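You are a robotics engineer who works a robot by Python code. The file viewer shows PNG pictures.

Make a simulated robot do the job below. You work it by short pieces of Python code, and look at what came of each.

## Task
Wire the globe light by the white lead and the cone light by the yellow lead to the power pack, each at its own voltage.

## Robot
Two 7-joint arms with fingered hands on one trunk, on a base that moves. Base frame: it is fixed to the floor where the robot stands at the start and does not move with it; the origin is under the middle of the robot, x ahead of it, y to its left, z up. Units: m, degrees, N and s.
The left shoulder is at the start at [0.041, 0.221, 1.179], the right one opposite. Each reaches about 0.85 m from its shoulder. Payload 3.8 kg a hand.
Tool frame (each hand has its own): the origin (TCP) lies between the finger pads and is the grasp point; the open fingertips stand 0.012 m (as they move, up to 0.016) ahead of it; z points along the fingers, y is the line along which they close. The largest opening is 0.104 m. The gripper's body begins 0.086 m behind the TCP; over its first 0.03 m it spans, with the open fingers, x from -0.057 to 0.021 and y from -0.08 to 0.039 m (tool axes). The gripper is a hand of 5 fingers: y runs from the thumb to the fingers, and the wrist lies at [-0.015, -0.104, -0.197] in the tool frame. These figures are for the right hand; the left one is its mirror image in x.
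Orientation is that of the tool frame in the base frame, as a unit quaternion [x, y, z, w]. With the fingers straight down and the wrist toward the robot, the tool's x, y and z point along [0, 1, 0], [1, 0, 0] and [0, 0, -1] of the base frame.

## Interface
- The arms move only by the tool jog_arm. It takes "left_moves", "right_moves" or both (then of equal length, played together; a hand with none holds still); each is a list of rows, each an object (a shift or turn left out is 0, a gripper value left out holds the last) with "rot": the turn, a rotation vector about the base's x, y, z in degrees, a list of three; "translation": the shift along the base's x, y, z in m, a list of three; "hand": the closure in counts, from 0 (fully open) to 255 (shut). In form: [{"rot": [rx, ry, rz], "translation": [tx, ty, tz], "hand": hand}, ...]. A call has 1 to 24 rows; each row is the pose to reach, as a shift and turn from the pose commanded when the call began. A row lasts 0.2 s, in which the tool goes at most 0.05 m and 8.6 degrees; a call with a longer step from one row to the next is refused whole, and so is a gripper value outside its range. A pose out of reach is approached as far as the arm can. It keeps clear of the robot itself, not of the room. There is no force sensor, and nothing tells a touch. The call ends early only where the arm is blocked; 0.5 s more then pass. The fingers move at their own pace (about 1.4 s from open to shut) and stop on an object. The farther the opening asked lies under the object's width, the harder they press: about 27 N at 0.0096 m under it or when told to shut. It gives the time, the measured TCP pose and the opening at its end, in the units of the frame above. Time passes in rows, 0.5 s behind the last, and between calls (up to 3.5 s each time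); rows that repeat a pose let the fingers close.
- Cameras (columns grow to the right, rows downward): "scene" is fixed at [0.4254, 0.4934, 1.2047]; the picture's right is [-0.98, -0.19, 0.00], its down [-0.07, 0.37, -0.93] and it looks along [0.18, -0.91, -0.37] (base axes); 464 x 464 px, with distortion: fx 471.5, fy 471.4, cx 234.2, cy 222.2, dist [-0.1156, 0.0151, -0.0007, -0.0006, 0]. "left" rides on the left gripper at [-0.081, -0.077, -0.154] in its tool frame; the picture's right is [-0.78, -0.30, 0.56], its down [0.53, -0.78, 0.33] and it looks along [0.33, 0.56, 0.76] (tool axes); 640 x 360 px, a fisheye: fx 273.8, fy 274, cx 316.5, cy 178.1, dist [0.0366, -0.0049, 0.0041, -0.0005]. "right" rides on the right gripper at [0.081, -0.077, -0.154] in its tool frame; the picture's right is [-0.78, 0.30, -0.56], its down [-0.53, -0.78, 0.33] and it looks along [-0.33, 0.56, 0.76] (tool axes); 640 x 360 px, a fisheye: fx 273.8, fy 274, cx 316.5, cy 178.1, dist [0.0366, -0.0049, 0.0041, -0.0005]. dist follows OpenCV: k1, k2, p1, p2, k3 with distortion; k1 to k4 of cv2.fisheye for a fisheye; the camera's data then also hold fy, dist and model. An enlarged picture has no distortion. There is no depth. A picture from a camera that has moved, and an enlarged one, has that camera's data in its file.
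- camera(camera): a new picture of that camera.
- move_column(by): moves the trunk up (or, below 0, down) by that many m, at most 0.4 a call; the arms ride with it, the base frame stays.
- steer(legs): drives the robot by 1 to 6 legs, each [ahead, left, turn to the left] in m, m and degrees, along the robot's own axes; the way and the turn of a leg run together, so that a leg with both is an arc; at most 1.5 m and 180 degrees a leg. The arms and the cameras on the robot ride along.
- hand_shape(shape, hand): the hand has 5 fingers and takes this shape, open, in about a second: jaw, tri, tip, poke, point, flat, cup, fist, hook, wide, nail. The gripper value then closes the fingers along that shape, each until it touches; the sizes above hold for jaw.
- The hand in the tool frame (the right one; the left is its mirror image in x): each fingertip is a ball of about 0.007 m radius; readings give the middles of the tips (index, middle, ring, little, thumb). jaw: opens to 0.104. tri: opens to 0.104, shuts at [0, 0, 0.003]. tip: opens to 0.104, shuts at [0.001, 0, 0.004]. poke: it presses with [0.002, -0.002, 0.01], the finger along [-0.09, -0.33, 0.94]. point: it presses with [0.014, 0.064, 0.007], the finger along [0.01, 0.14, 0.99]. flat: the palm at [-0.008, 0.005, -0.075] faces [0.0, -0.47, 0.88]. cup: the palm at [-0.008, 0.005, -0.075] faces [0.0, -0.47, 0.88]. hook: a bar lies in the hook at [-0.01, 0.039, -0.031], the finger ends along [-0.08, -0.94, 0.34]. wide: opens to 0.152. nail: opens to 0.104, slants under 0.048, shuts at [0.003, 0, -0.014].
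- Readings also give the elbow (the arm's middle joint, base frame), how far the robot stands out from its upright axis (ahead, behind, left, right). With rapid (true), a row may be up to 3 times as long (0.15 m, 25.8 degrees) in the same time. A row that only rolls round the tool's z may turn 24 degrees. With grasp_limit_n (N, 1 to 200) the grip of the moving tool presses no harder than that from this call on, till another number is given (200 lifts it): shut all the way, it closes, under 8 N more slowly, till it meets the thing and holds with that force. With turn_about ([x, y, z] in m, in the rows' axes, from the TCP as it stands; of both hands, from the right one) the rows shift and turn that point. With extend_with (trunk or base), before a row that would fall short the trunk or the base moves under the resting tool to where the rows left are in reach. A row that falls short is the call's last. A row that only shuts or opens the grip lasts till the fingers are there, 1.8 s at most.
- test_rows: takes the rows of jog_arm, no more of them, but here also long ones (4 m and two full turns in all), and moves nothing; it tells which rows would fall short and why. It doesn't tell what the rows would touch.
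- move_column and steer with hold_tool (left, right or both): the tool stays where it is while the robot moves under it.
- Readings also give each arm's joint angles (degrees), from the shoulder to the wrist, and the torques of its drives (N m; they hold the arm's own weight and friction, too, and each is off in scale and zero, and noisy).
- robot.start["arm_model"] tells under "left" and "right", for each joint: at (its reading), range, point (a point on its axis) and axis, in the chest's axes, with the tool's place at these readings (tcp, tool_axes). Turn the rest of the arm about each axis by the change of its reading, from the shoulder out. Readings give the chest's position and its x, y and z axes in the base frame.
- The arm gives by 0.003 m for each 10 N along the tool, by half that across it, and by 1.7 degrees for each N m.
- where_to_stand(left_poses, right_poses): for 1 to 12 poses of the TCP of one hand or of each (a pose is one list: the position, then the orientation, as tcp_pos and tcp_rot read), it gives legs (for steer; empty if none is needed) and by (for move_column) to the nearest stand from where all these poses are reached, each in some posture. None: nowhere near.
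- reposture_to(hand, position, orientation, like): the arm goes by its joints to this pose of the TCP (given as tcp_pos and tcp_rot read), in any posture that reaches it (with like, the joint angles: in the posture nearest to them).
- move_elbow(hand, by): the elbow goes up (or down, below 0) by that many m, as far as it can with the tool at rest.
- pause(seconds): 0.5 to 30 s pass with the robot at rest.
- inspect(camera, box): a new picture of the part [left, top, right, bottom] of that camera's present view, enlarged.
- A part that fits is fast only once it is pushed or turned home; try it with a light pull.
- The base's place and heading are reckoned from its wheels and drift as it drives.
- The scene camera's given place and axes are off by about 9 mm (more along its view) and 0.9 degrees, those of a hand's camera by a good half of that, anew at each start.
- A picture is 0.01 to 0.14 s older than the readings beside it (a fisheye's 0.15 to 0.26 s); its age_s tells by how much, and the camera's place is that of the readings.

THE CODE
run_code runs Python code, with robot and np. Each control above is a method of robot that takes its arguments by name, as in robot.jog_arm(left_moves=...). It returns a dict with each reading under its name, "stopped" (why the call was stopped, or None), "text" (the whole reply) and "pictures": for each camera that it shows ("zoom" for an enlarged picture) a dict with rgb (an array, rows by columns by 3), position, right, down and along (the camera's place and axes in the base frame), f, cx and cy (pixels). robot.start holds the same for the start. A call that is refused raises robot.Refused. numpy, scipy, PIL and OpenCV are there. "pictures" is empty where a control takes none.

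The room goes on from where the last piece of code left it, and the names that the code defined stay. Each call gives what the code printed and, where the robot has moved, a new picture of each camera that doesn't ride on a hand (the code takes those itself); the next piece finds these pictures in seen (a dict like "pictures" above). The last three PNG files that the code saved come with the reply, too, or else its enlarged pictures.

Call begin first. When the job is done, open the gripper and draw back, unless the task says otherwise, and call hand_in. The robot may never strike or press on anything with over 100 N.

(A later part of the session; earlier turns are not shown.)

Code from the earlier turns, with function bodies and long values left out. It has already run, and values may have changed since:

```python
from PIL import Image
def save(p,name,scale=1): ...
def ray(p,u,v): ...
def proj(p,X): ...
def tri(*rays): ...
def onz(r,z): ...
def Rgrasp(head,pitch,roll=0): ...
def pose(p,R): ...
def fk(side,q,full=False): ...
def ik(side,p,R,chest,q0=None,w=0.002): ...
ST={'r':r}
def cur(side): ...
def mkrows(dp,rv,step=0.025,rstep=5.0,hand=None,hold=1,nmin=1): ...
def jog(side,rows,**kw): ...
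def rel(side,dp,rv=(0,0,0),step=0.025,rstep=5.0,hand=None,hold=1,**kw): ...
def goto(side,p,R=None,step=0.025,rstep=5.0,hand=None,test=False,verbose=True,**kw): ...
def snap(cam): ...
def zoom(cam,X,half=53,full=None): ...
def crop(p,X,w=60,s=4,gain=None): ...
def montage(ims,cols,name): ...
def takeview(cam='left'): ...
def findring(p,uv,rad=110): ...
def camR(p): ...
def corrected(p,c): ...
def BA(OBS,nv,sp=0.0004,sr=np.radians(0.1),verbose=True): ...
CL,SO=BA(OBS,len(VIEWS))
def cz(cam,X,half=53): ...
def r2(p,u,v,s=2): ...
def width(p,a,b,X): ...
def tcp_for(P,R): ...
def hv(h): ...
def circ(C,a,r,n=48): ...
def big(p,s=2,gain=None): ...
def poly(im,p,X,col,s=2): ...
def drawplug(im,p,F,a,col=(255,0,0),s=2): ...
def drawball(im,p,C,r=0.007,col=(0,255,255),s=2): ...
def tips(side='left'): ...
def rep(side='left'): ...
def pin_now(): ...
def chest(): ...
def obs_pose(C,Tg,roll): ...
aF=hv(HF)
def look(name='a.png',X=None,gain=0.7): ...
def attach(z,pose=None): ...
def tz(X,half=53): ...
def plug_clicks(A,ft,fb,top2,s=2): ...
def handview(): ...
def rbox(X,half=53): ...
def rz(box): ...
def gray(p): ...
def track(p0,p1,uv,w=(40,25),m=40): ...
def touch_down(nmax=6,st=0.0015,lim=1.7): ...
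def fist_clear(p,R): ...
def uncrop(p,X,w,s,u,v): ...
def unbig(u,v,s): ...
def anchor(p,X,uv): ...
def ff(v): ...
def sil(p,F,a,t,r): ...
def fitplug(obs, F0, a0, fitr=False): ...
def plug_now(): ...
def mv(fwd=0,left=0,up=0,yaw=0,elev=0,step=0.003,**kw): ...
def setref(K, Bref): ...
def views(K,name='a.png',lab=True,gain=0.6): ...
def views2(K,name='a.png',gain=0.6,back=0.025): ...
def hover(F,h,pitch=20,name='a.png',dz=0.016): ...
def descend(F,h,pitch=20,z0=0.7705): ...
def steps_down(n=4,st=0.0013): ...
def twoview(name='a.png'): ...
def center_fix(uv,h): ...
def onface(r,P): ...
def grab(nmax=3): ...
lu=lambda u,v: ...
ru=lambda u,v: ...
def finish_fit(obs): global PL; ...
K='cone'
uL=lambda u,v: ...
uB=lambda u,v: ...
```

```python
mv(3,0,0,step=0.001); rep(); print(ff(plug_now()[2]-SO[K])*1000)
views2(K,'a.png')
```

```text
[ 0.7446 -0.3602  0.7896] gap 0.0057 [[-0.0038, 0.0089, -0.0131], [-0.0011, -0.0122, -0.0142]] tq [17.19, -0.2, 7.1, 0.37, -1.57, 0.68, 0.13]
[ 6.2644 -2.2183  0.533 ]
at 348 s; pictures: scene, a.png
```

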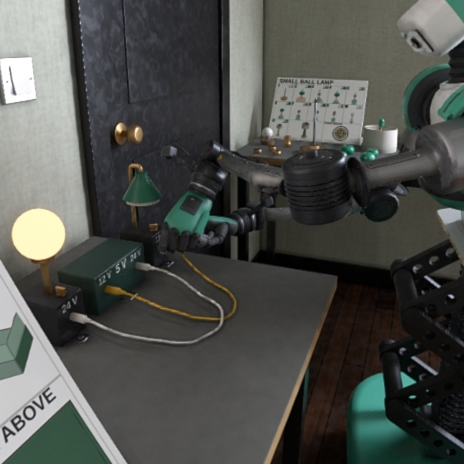

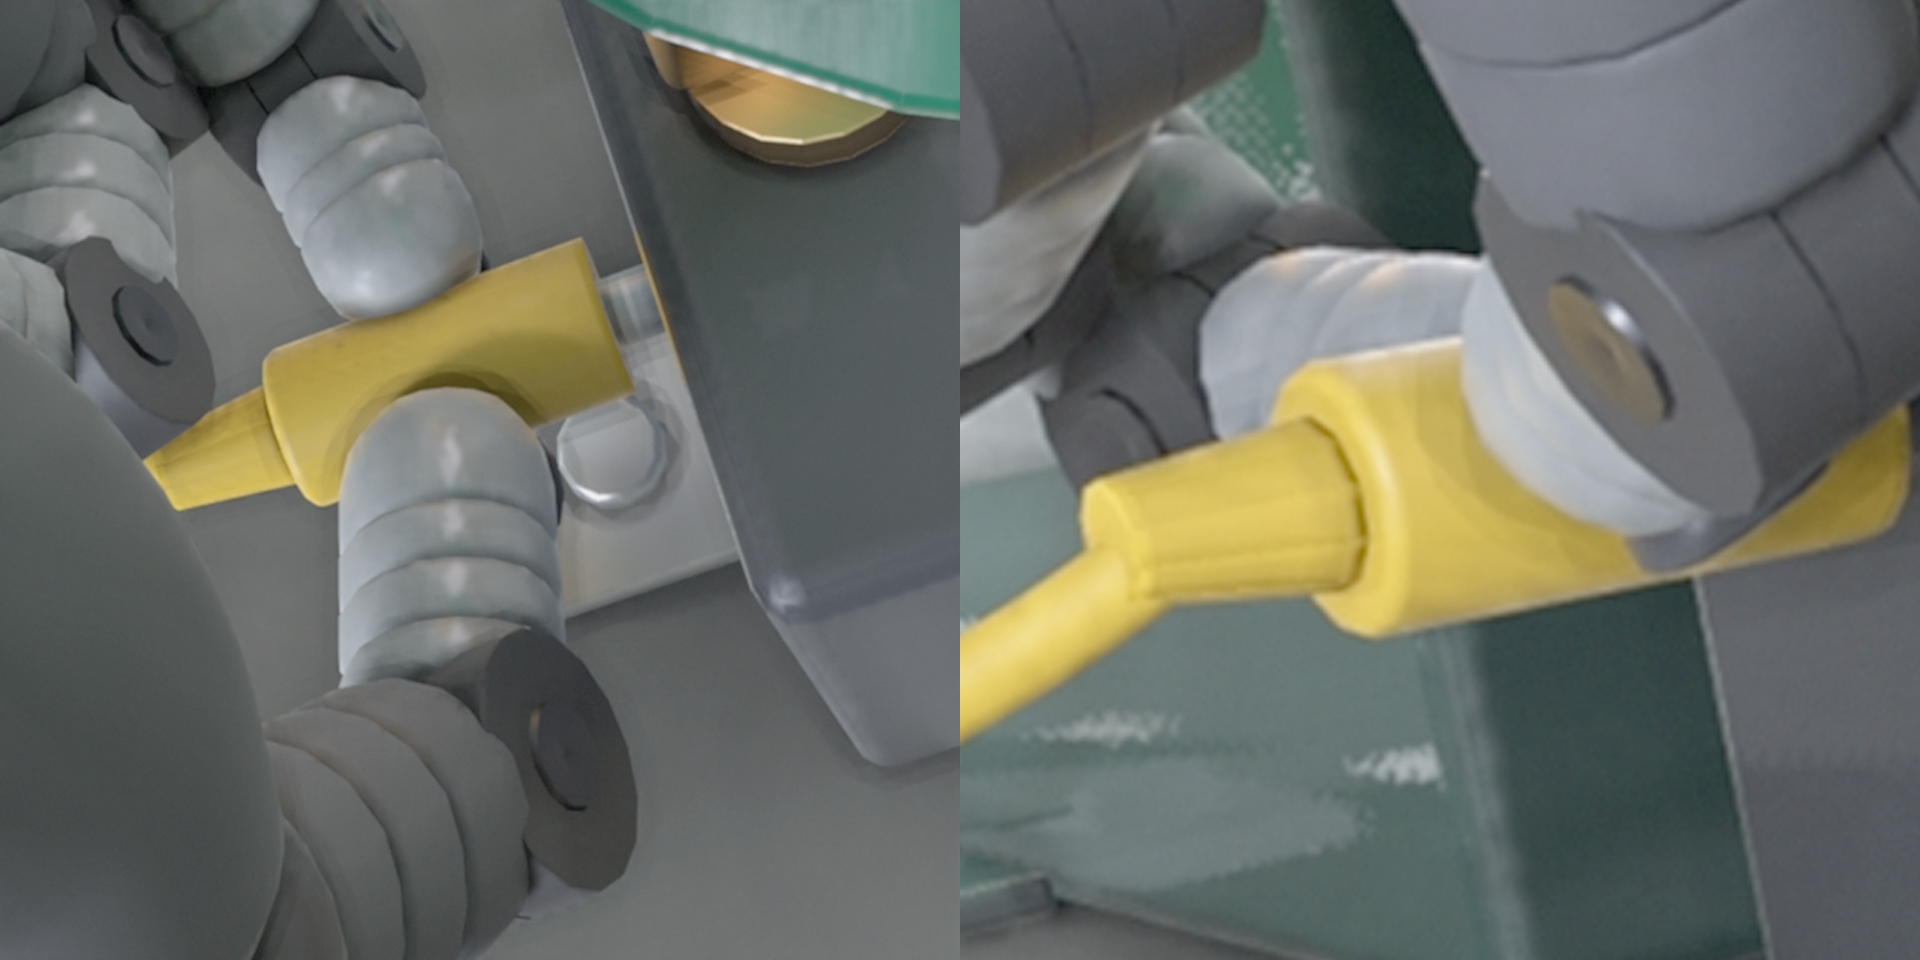

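```python
mv(1.5,0,0,step=0.001); rep(); i0=handview()
mv(-4,0,0,step=0.001); rep(); i1=handview()
montage([big(i0,1.5,0.6),big(i1,1.5,0.6)],2,'a.png')
```

```text
[ 0.7469 -0.3609  0.7894] gap 0.0057 [[-0.0038, 0.0089, -0.0131], [-0.0011, -0.0122, -0.0142]] tq [18.06, -0.25, 7.29, 0.41, -1.66, 0.75, 0.16]
[ 0.7457 -0.3604  0.7891] gap 0.006 [[-0.0041, 0.0091, -0.0146], [-0.0034, -0.0136, -0.0153]] tq [15.88, -0.68, 6.27, 1.24, -0.81, -0.15, 0.03]
at 350 s; pictures: scene, a.png
```

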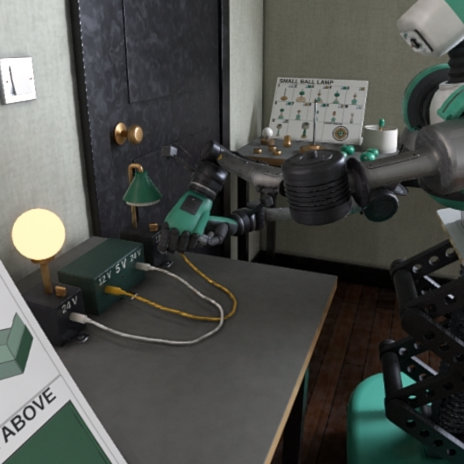

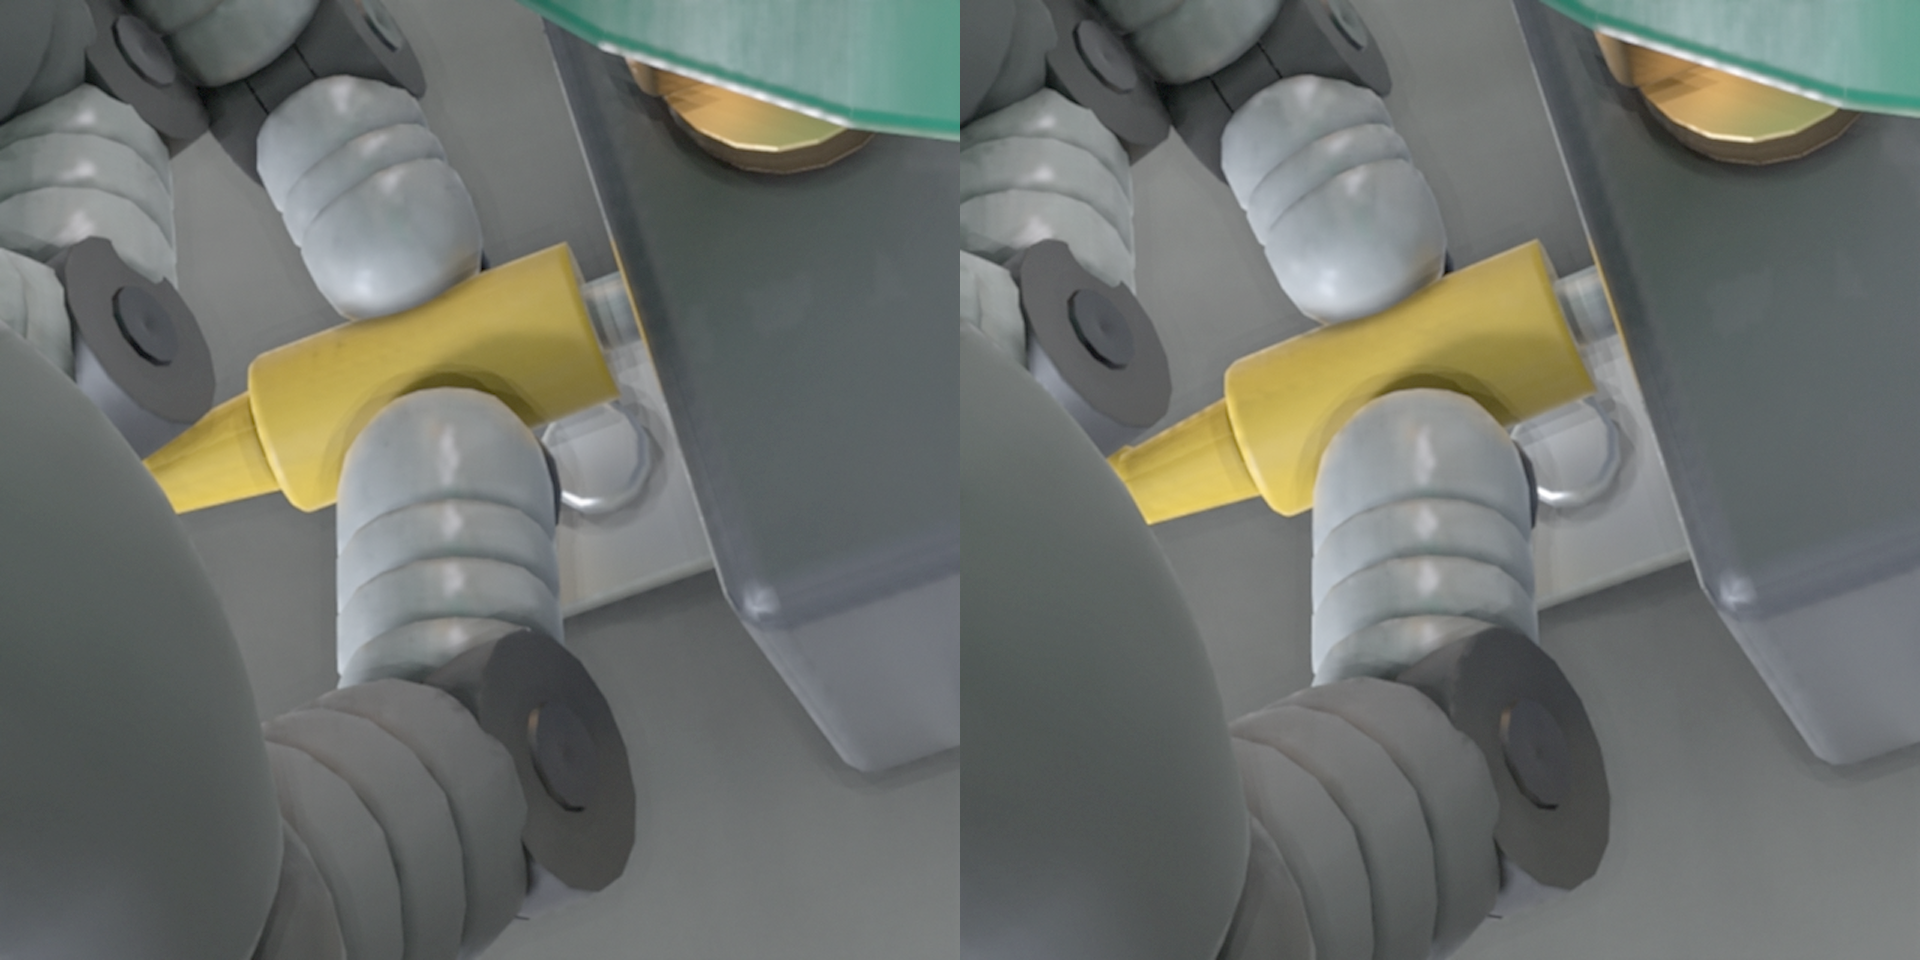

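```python
jog('left',[{'hand':210}]); rep(); i0=handview()
mv(-19,-1,-3,step=0.003); rep()
Image.fromarray(big(i0,1.5,0.6)).save('b.png')
views2(K,'a.png')
```

```text
[ 0.7448 -0.3593  0.7889] gap 0.0182 [[-0.003, 0.0166, -0.0125], [-0.0026, -0.0179, -0.0146]] tq [16.01, 0.28, 6.5, 1.56, -0.6, -0.24, -0.08]
[ 0.7268 -0.3585  0.7864] gap 0.0182 [[-0.003, 0.0166, -0.0125], [-0.0026, -0.0179, -0.0146]] tq [15.1, 0.42, 6.51, 1.44, -0.54, -0.34, -0.02]
at 354 s; pictures: scene, b.png, a.png
```

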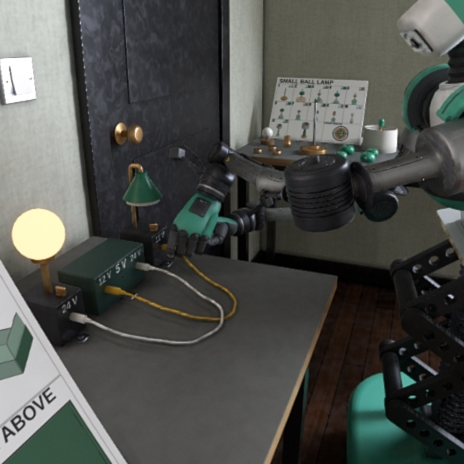

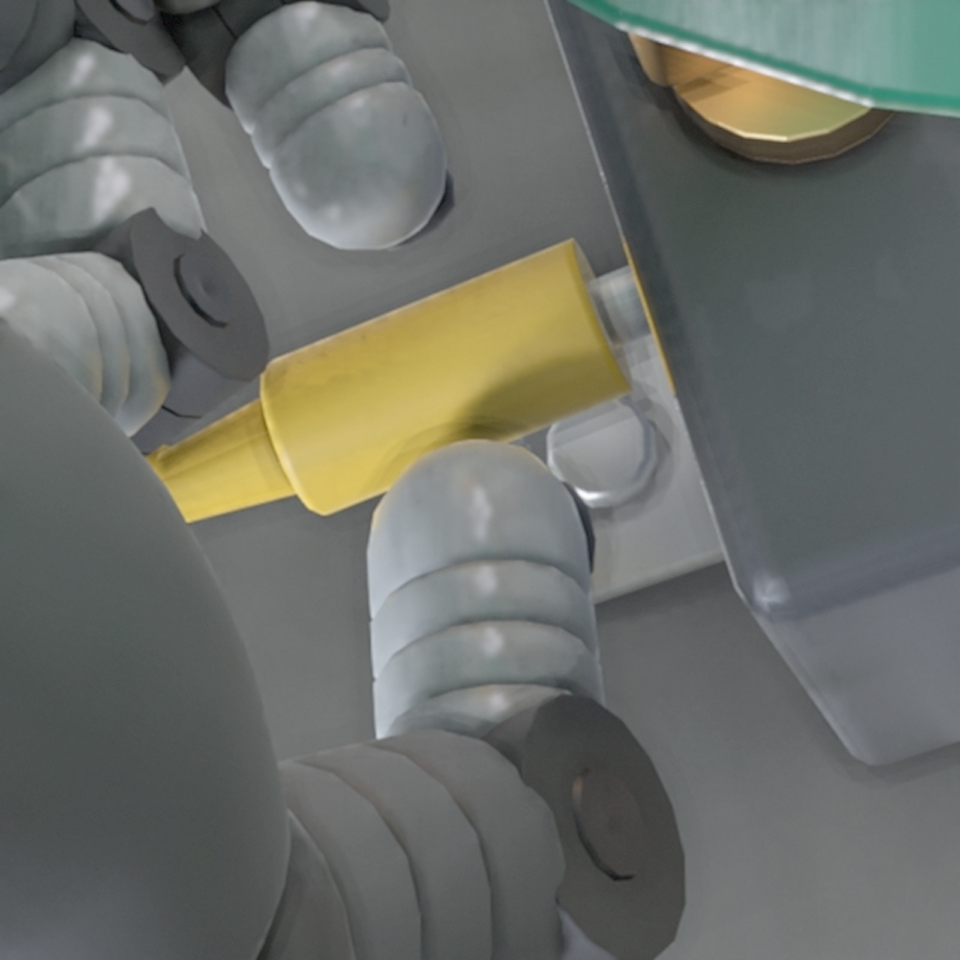

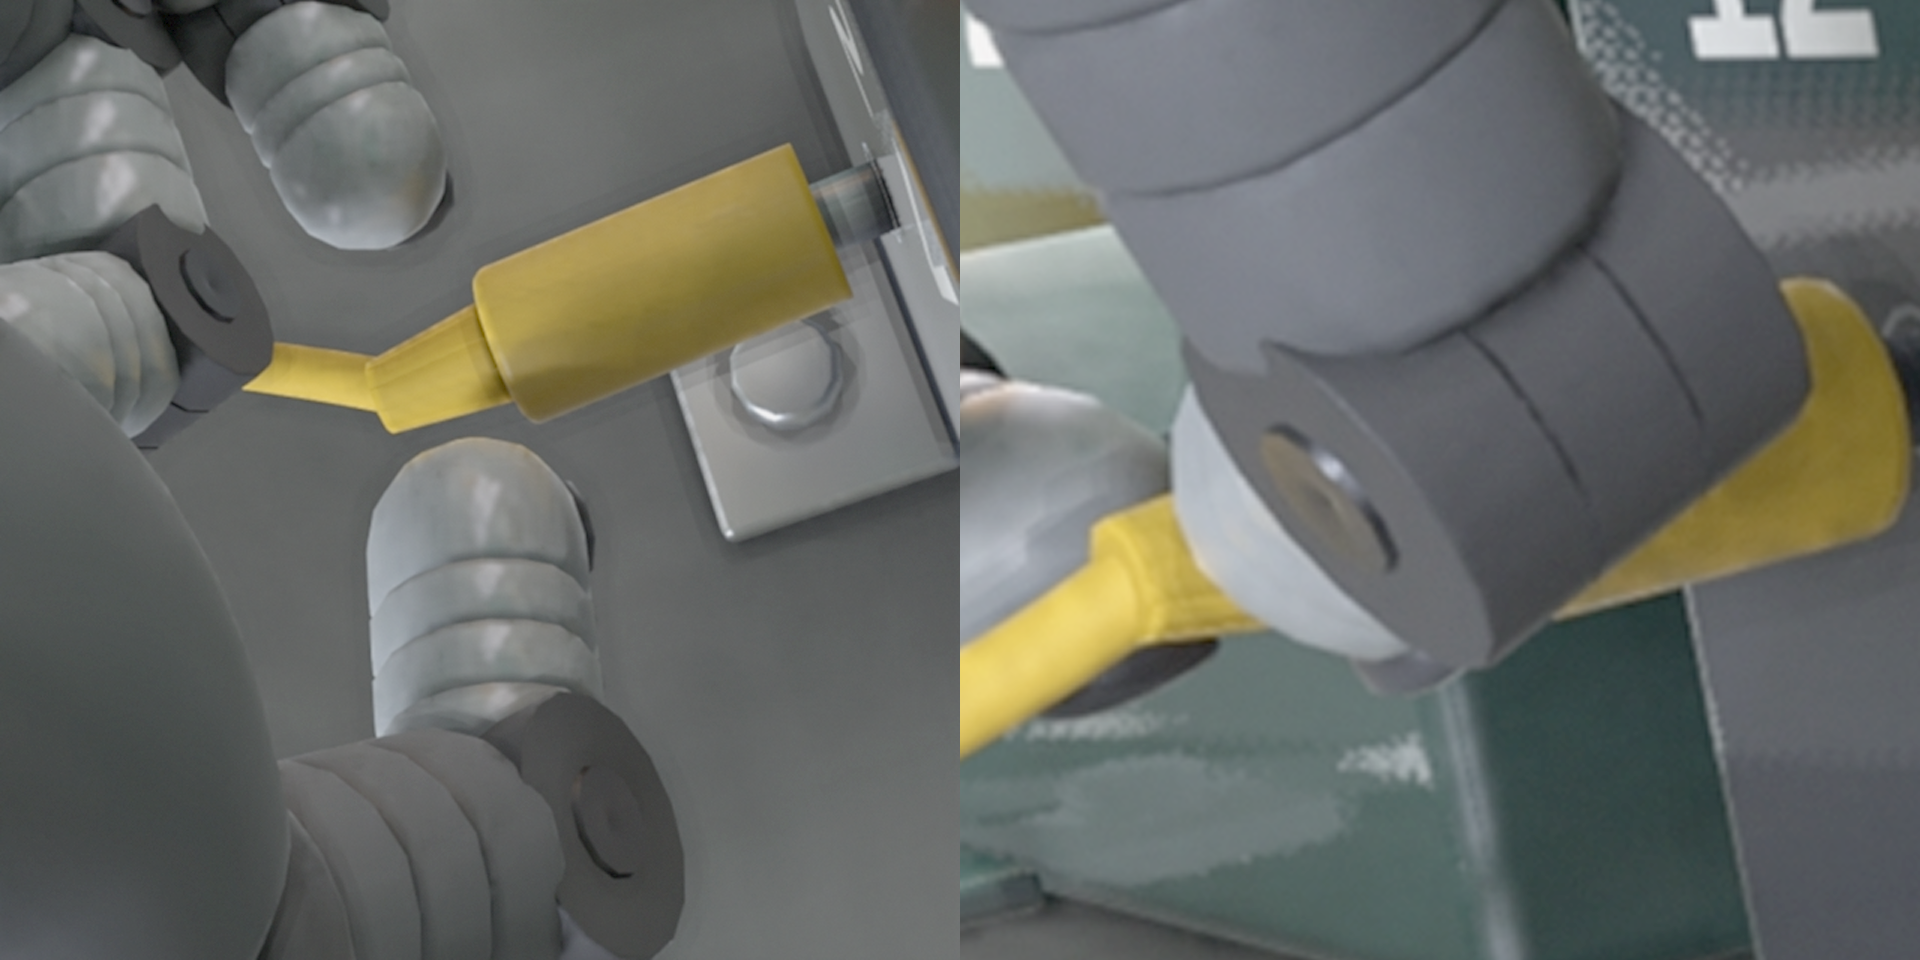

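```python
mv(-0.7,-1.4,0); jog('left',[{'hand':255}],grasp_limit_n=6); rep()
mv(3.5,0,0.3,step=0.001); rep(); views2(K,'v.png')
```

```text
[ 0.7248 -0.3593  0.7857] gap 0.0011 [[-0.0035, 0.0048, -0.0134], [-0.0034, -0.012, -0.0145]] tq [15.52, -0.08, 6.62, 1.67, -0.63, -0.1, -0.03]
[ 0.7263 -0.3594  0.7863] gap 0.0011 [[-0.0035, 0.0048, -0.0134], [-0.0023, -0.0108, -0.0149]] tq [16.78, -0.91, 7.33, 0.51, -1.62, 0.76, 0.11]
at 357 s; pictures: scene, v.png
```

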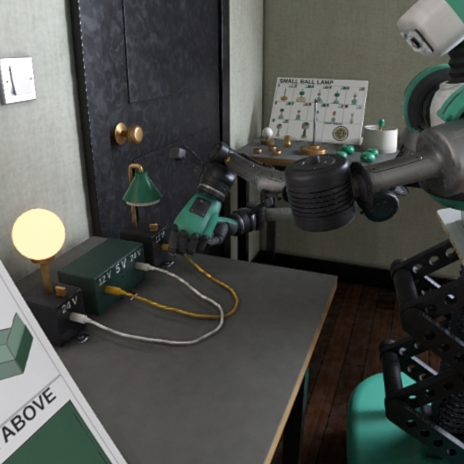

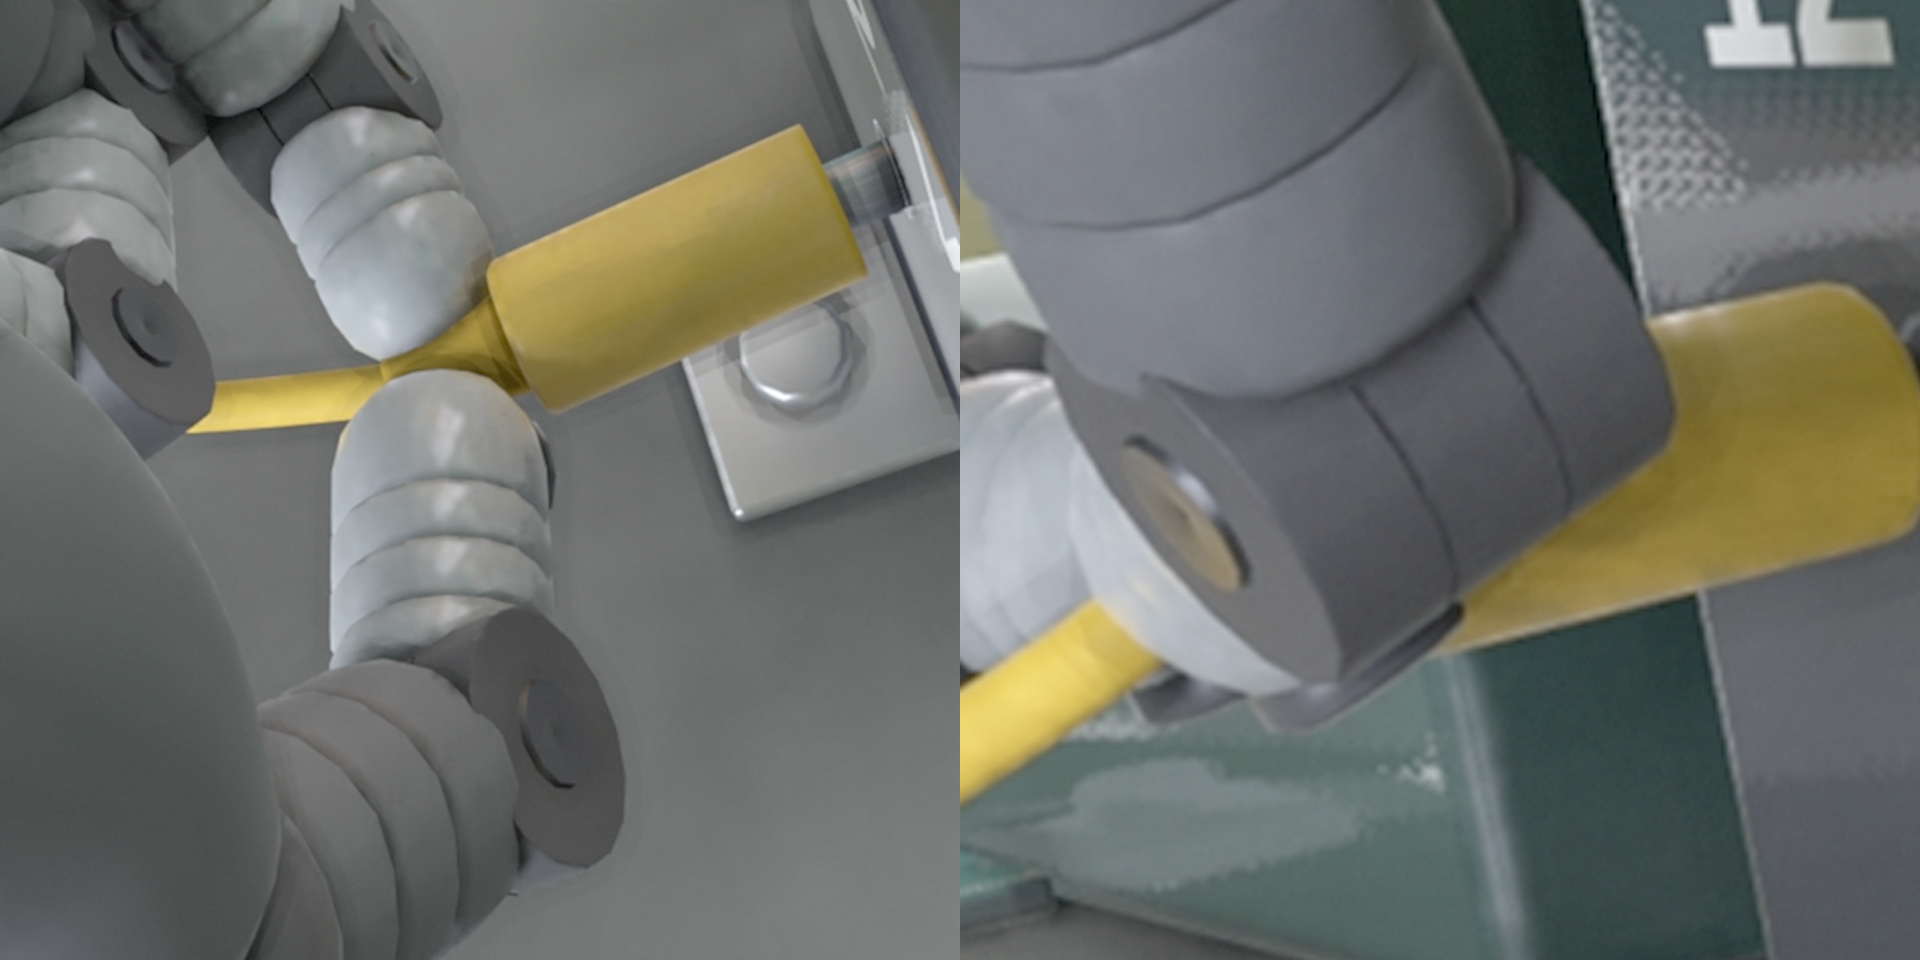

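```python
jog('left',[{'hand':255}],grasp_limit_n=10)
mv(3,0.5,0.5,step=0.001); rep(); i0=handview()
mv(2.5,0,0,step=0.001); rep(); views2(K,'v.png',back=0.018); Image.fromarray(big(i0,1.5,0.6)).save('b.png')
```

```text
[ 0.7299 -0.3588  0.7853] gap 0.001 [[-0.0083, 0.0047, -0.0124], [-0.003, -0.0101, -0.0163]] tq [19.39, -2.55, 8.54, 1.55, -1.9, 1.38, 0.14]
[ 0.729  -0.3577  0.7844] gap 0.0013 [[-0.0073, 0.0052, -0.0138], [-0.003, -0.0103, -0.0164]] tq [20.24, -3.19, 9.46, 1.48, -2.67, 2.24, 0.33]
at 360 s; pictures: scene, v.png, b.png
```

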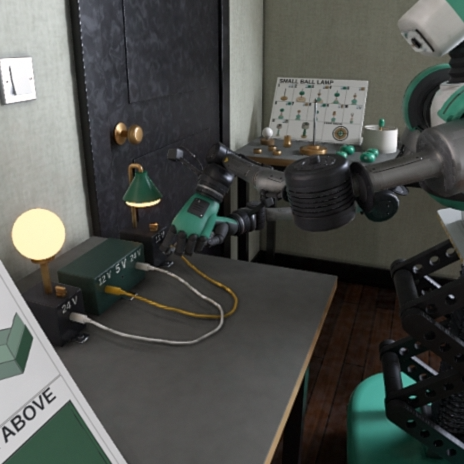

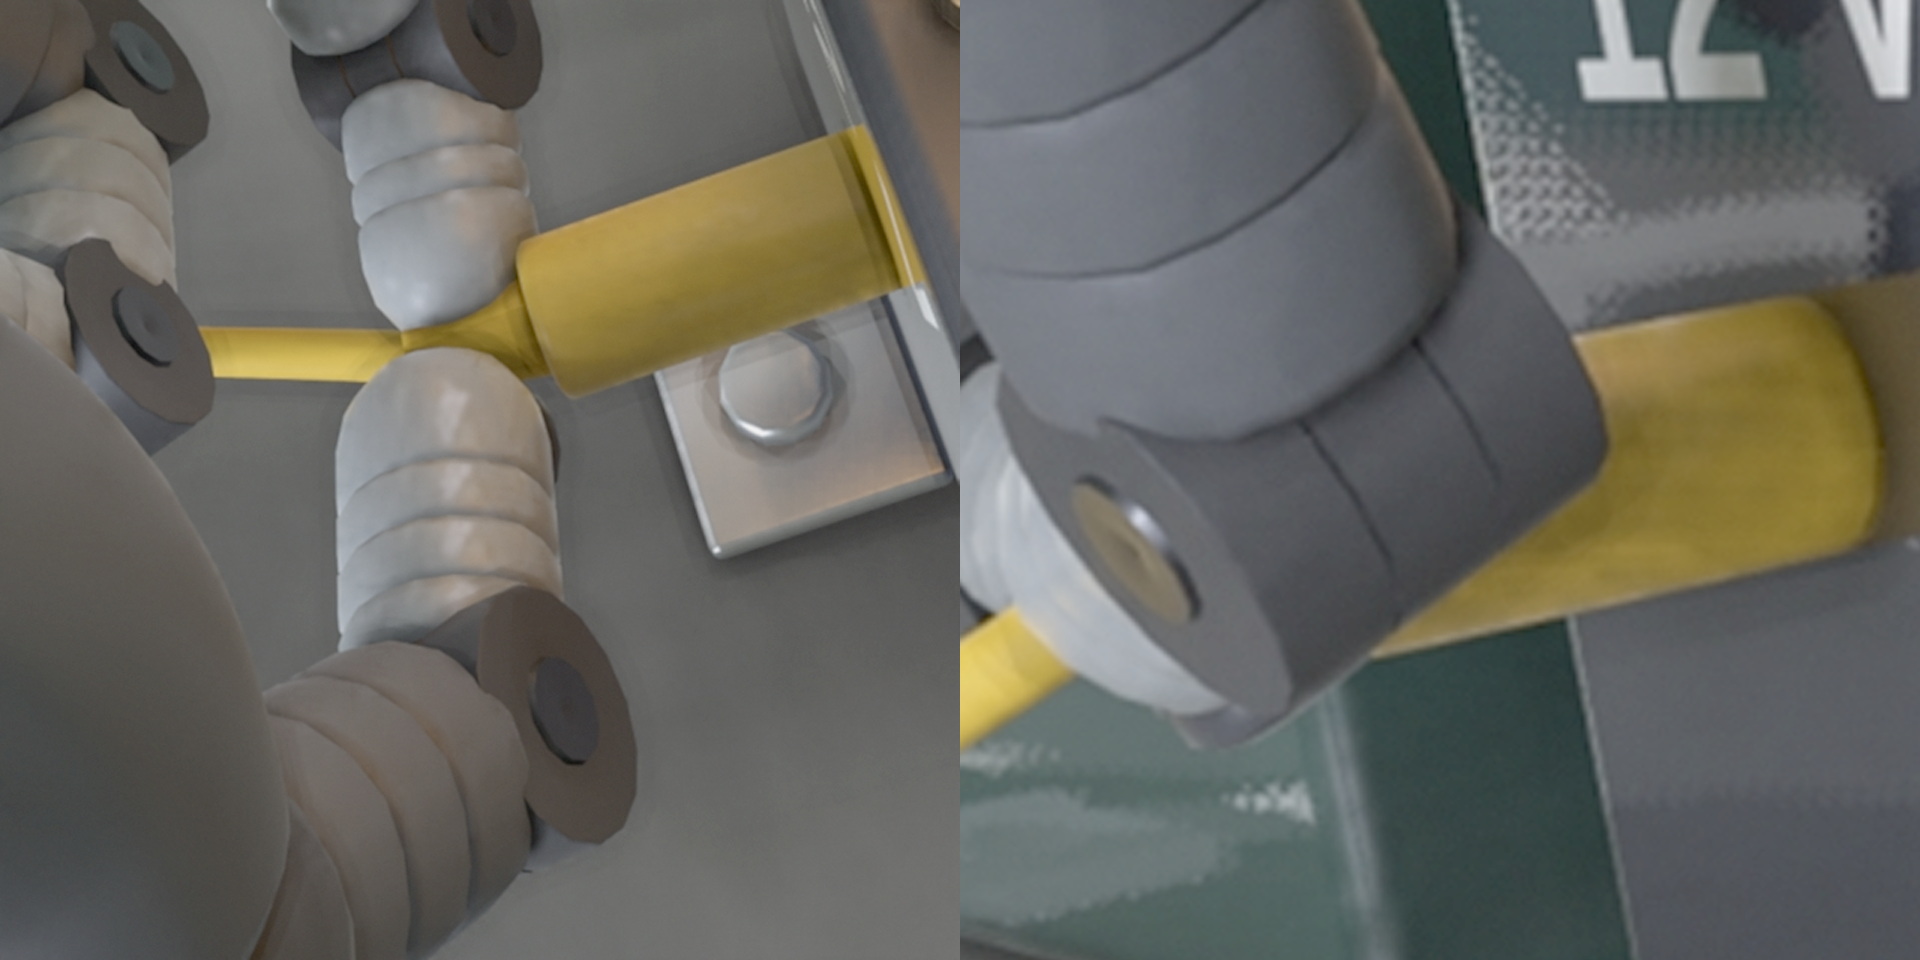

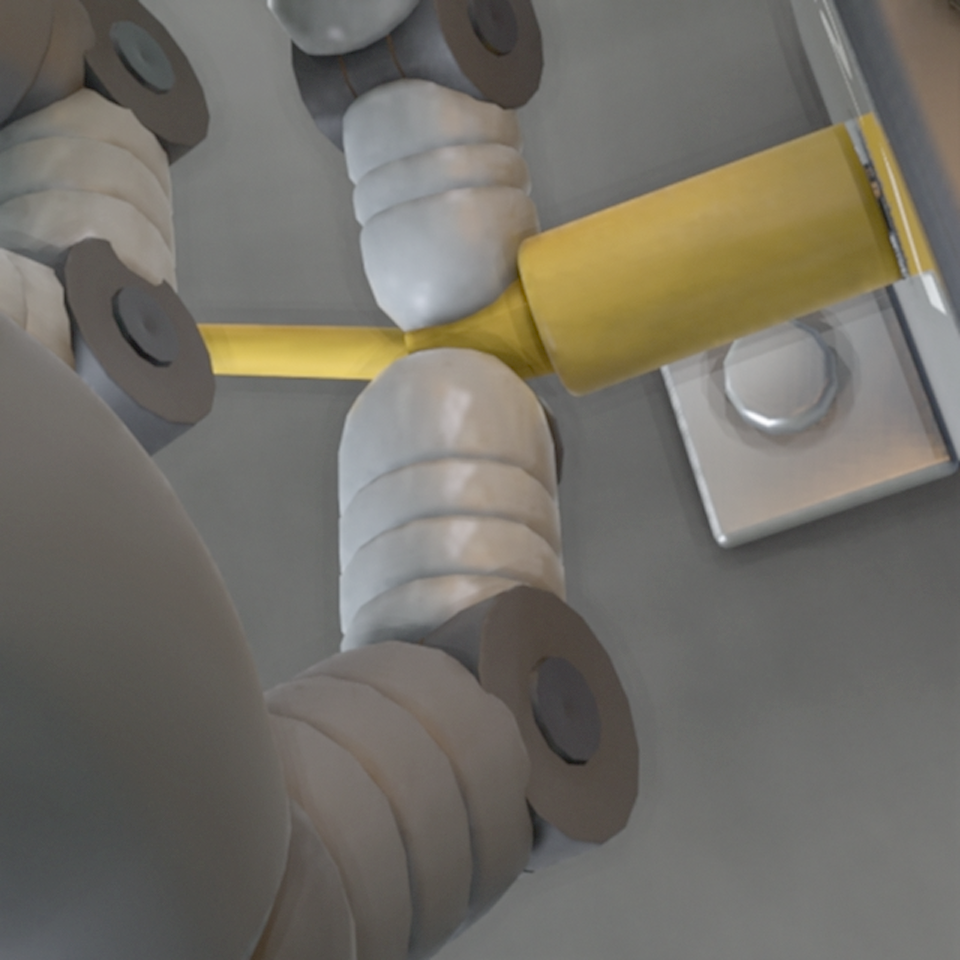

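```python
mv(-4.5,0,0,step=0.001); rep()
jog('left',[{'hand':255}],grasp_limit_n=5); rep()
mv(-2.5,0,0,step=0.001); rep()
t=ST['r']['left_joint torques']
if t[5]>-0.6:
    mv(-1.5,0,0,step=0.001); rep()
views2(K,'v.png',back=0.018)
```

```text
[ 0.7287 -0.3579  0.7847] gap 0.0009 [[-0.0084, 0.0047, -0.0129], [-0.003, -0.0103, -0.0164]] tq [18.11, -1.47, 8.2, 2.32, -1.4, 0.9, 0.08]
[ 0.73   -0.3588  0.7865] gap 0.0 [[-0.0034, 0.0058, -0.0131], [-0.0023, -0.0104, -0.0159]] tq [15.6, -1.91, 6.86, 2.19, -0.55, 0.19, -0.1]
[ 0.7293 -0.3602  0.7863] gap 0.0001 [[-0.0034, 0.0058, -0.0131], [-0.0024, -0.0099, -0.0161]] tq [14.26, -1.72, 6.08, 2.27, 0.03, -0.57, -0.14]
[ 0.7263 -0.3602  0.7855] gap 0.0 [[-0.0046, 0.0058, -0.0126], [-0.0034, -0.0101, -0.0147]] tq [13.73, -0.84, 5.95, 2.48, 0.26, -0.83, -0.18]
at 363 s; pictures: scene, v.png
```

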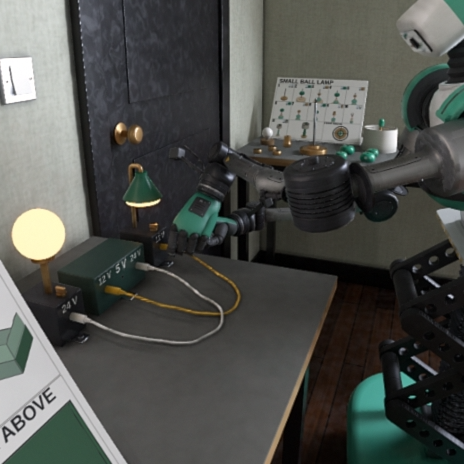

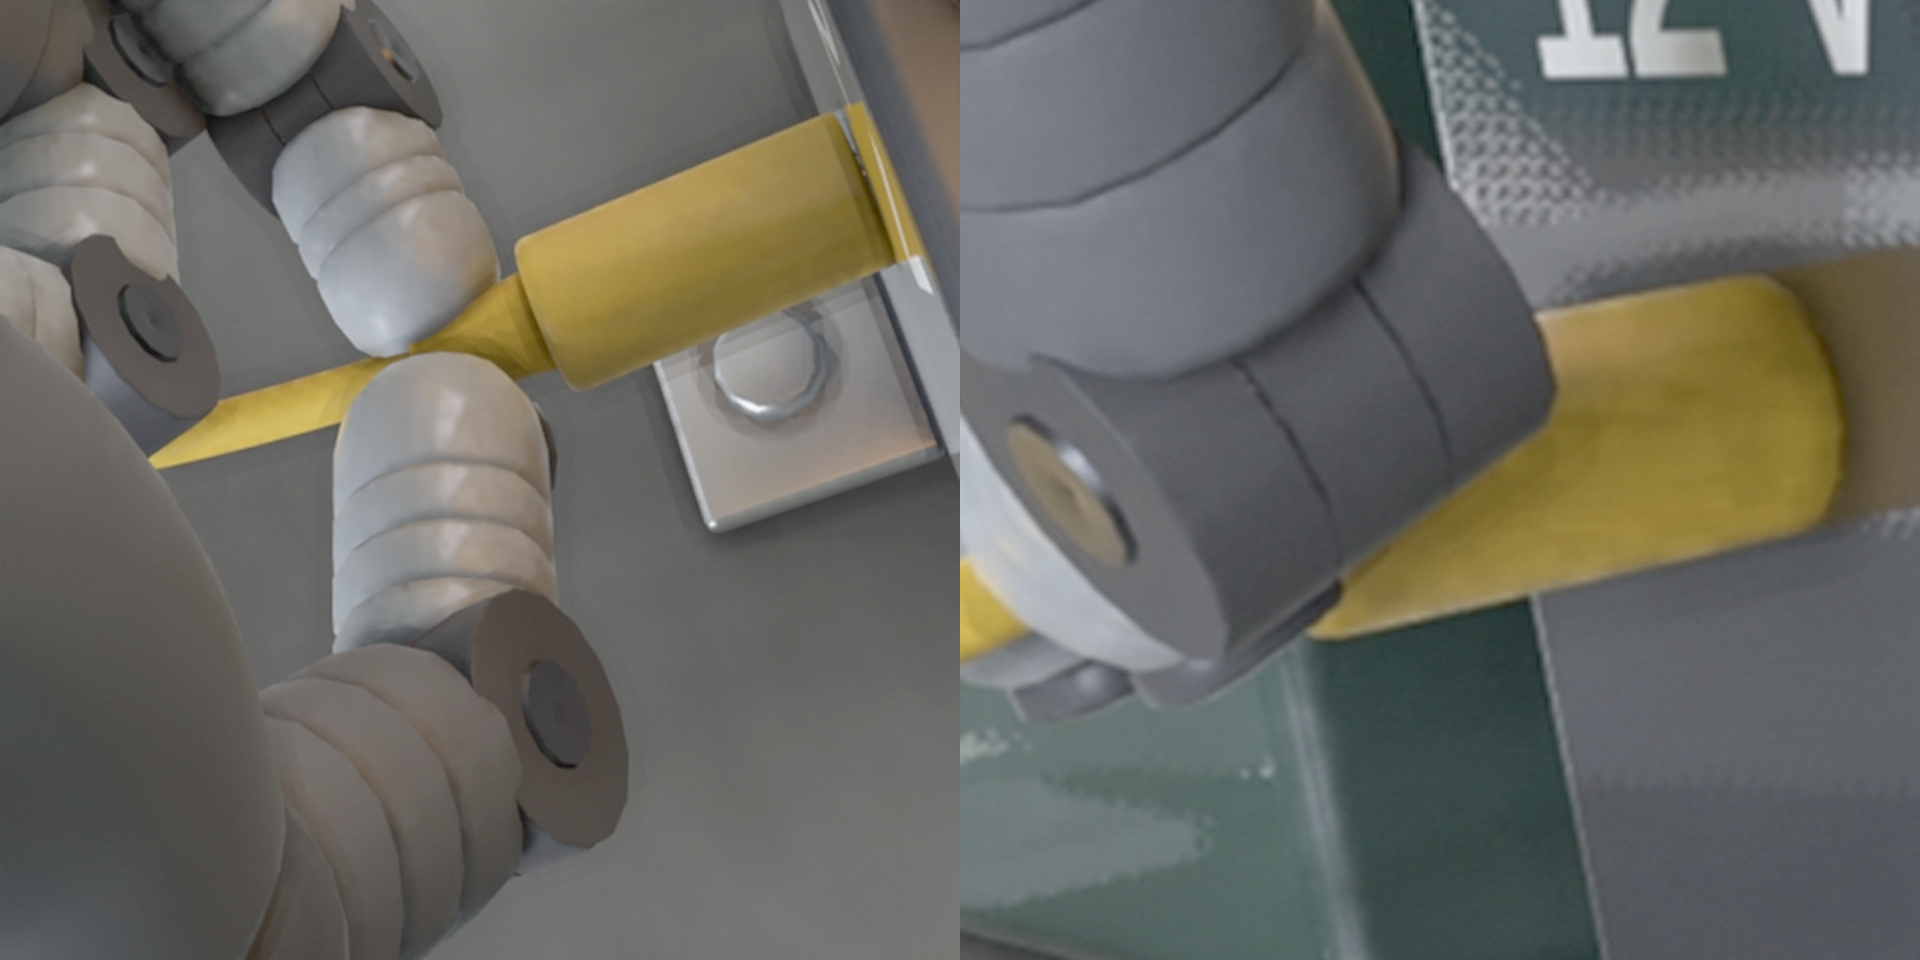

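```python
mv(7,0,0,step=0.001); rep()
mv(-3.5,0,0,step=0.001); rep()
jog('left',[{'hand':190}]); rep()
mv(-10,0,25,step=0.005); rep()
mv(-25,0,20,step=0.008); rep()
Lf=attach(snap('left')); Image.fromarray(big(Lf,2,0.8)).save('a.png')
S=tz(SO[K]-0.015*aF,half=40); B=cz('right',SO[K]-0.015*aF)
montage([big(S,1.5,0.6),crop(B,SO[K]-0.015*aF-[0,0,0.009],160,3,0.6)],2,'b.png')
```

```text
[ 0.7293 -0.3589  0.7859] gap 0.0003 [[-0.0046, 0.0058, -0.0126], [-0.002, -0.01, -0.016]] tq [17.61, -0.9, 7.54, 0.75, -1.35, 0.59, 0.04]
[ 0.7296 -0.3601  0.7861] gap 0.0003 [[-0.0046, 0.0058, -0.0126], [-0.002, -0.01, -0.016]] tq [14.92, -0.22, 6.32, 1.42, -0.68, 0.08, -0.08]
[ 0.7297 -0.3601  0.7856] gap 0.0259 [[-0.0019, 0.0211, -0.0124], [-0.002, -0.021, -0.0152]] tq [15.36, -0.19, 6.48, 1.3, -0.61, -0.33, -0.05]
[ 0.7179 -0.3584  0.8126] gap 0.0259 [[-0.0019, 0.0211, -0.0124], [-0.002, -0.021, -0.0152]] tq [15.4, -0.49, 6.62, 0.92, -0.54, -0.39, -0.1]
[ 0.6951 -0.3529  0.8311] gap 0.026 [[-0.0019, 0.0211, -0.0124], [-0.002, -0.021, -0.0152]] tq [14.42, -0.56, 6.66, 0.93, -0.51, -0.27, -0.05]
at 371 s; pictures: scene, a.png, b.png
```

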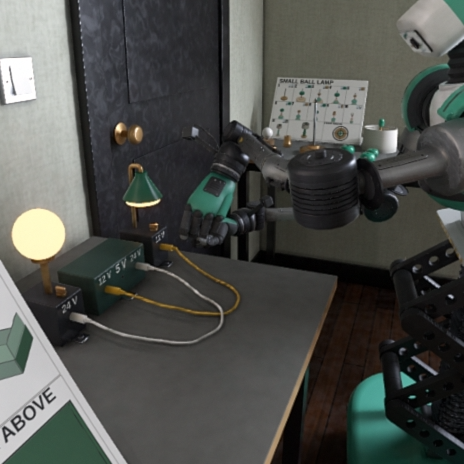

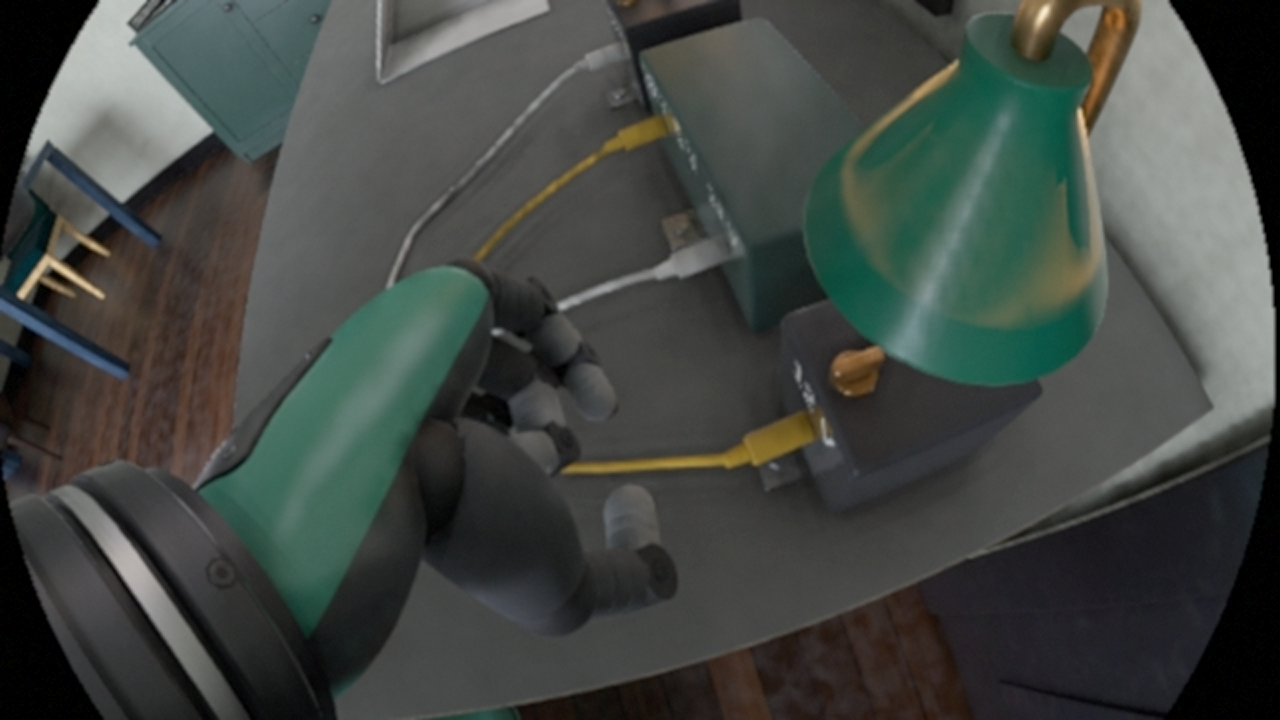

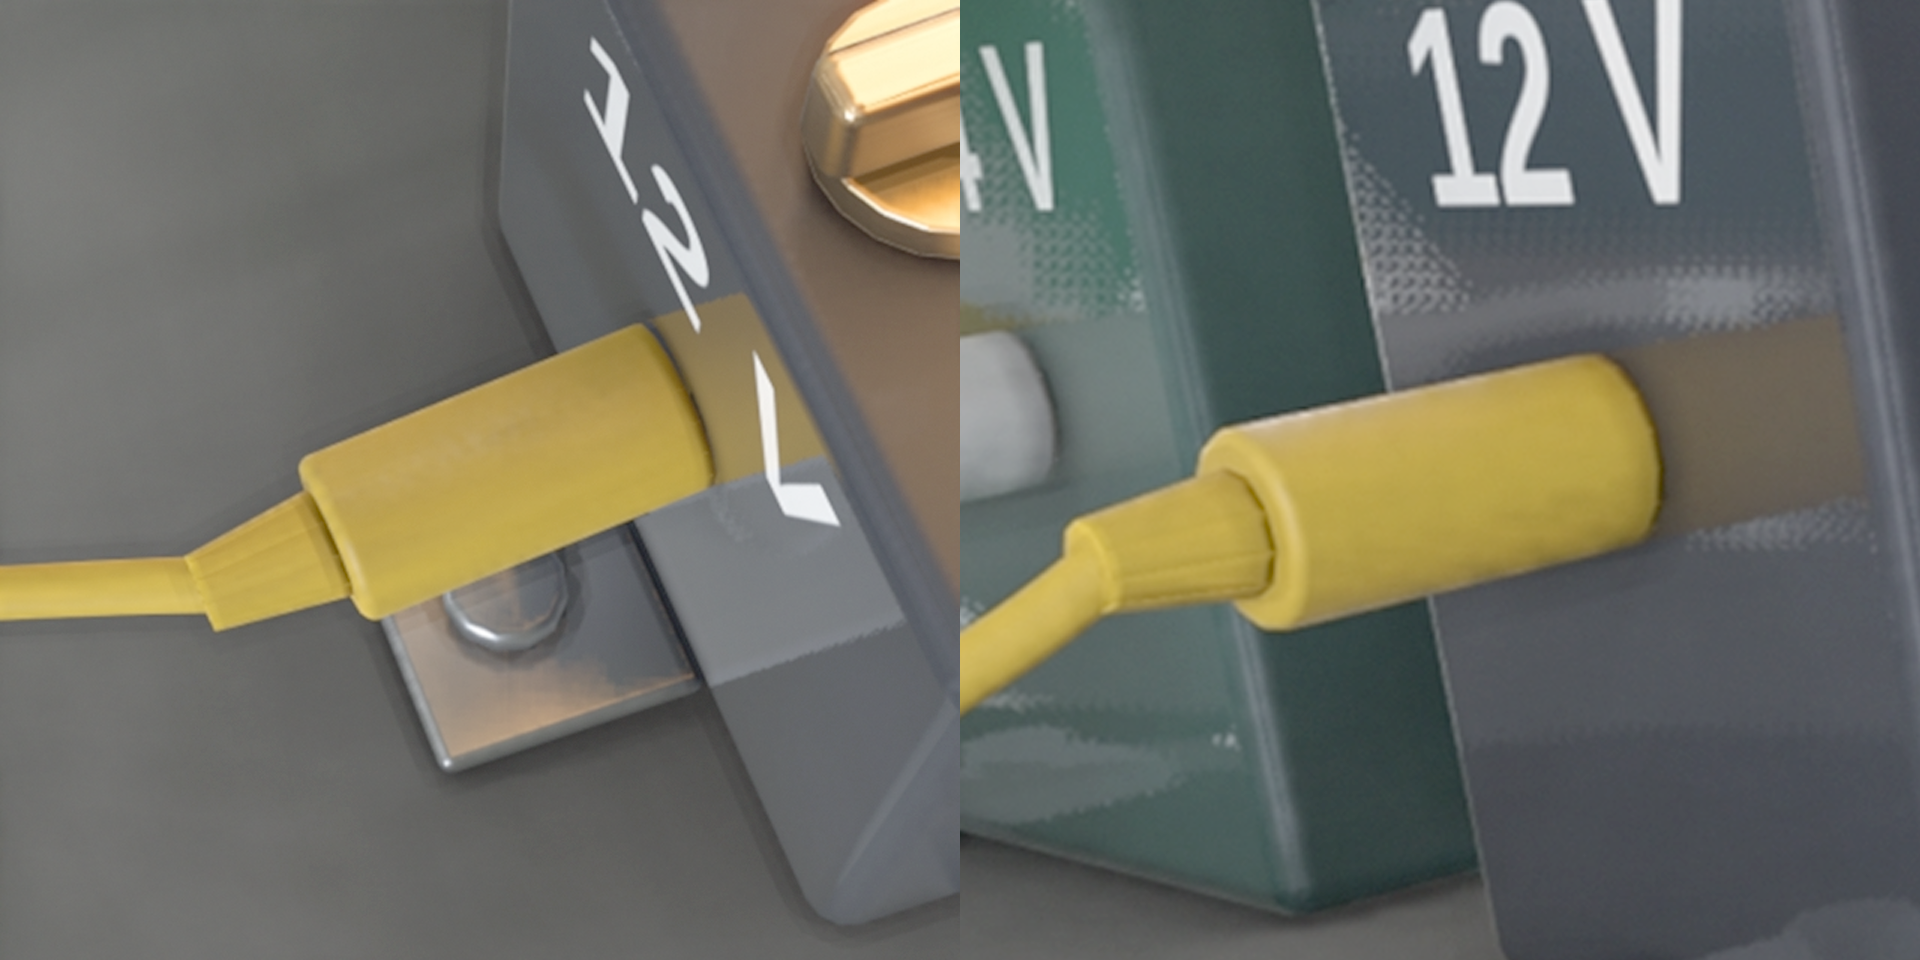

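```python
ims=[big(tz(SO[k]-0.012*aF,half=27),1,0.7) for k in ('globe','p12','p24')]
montage(ims,3,'a.png')
R3=Rgrasp(-45,15,-5); P3=np.array([0.55,-0.22,0.95])
goto('left',cur('left')[0]-0.05*aF+[0,0,0.05],step=0.015)
goto('left',P3,R3,test=True)
print(cur('right'),fist_clear(*cur('right')))
p,R=cur('right'); goto('right',p+np.array([-0.04,-0.04,0.04]),R,test=True)
```

```text
left at [ 0.6451 -0.3467  0.8813] err [-0.0006 -0.0014  0.0002] rot err 0.16 q [98.5, 35.5, -84.1, 107.7, 55.1, -115.4, 155.4] elbow [0.4213, -0.1241, 1.0451] gap 0.026
every row is in reach
left fingertips at the last pose, as now bent (base frame): [[0.564, -0.203, 0.961], [0.535, -0.205, 0.993], [0.521, -0.195, 0.998], [0.511, -0.186, 1.001], [0.535, -0.233, 0.967]]
(array([ 0.7099, -0.4773,  0.7363]), Rotation.from_matrix(array([[-0.5647,  0.8195,  0.0973],
                            [ 0.4463,  0.204 ,  0.8713],
                            [ 0.6942,  0.5355, -0.481 ]]))) 0.03704795431007619
every row is in reach
right fingertips at the last pose, as now bent (base frame): [[0.655, -0.567, 0.806], [0.662, -0.574, 0.794], [0.668, -0.586, 0.784], [0.674, -0.595, 0.778], [0.67, -0.522, 0.809]]
at 372 s; pictures: scene, a.png
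```

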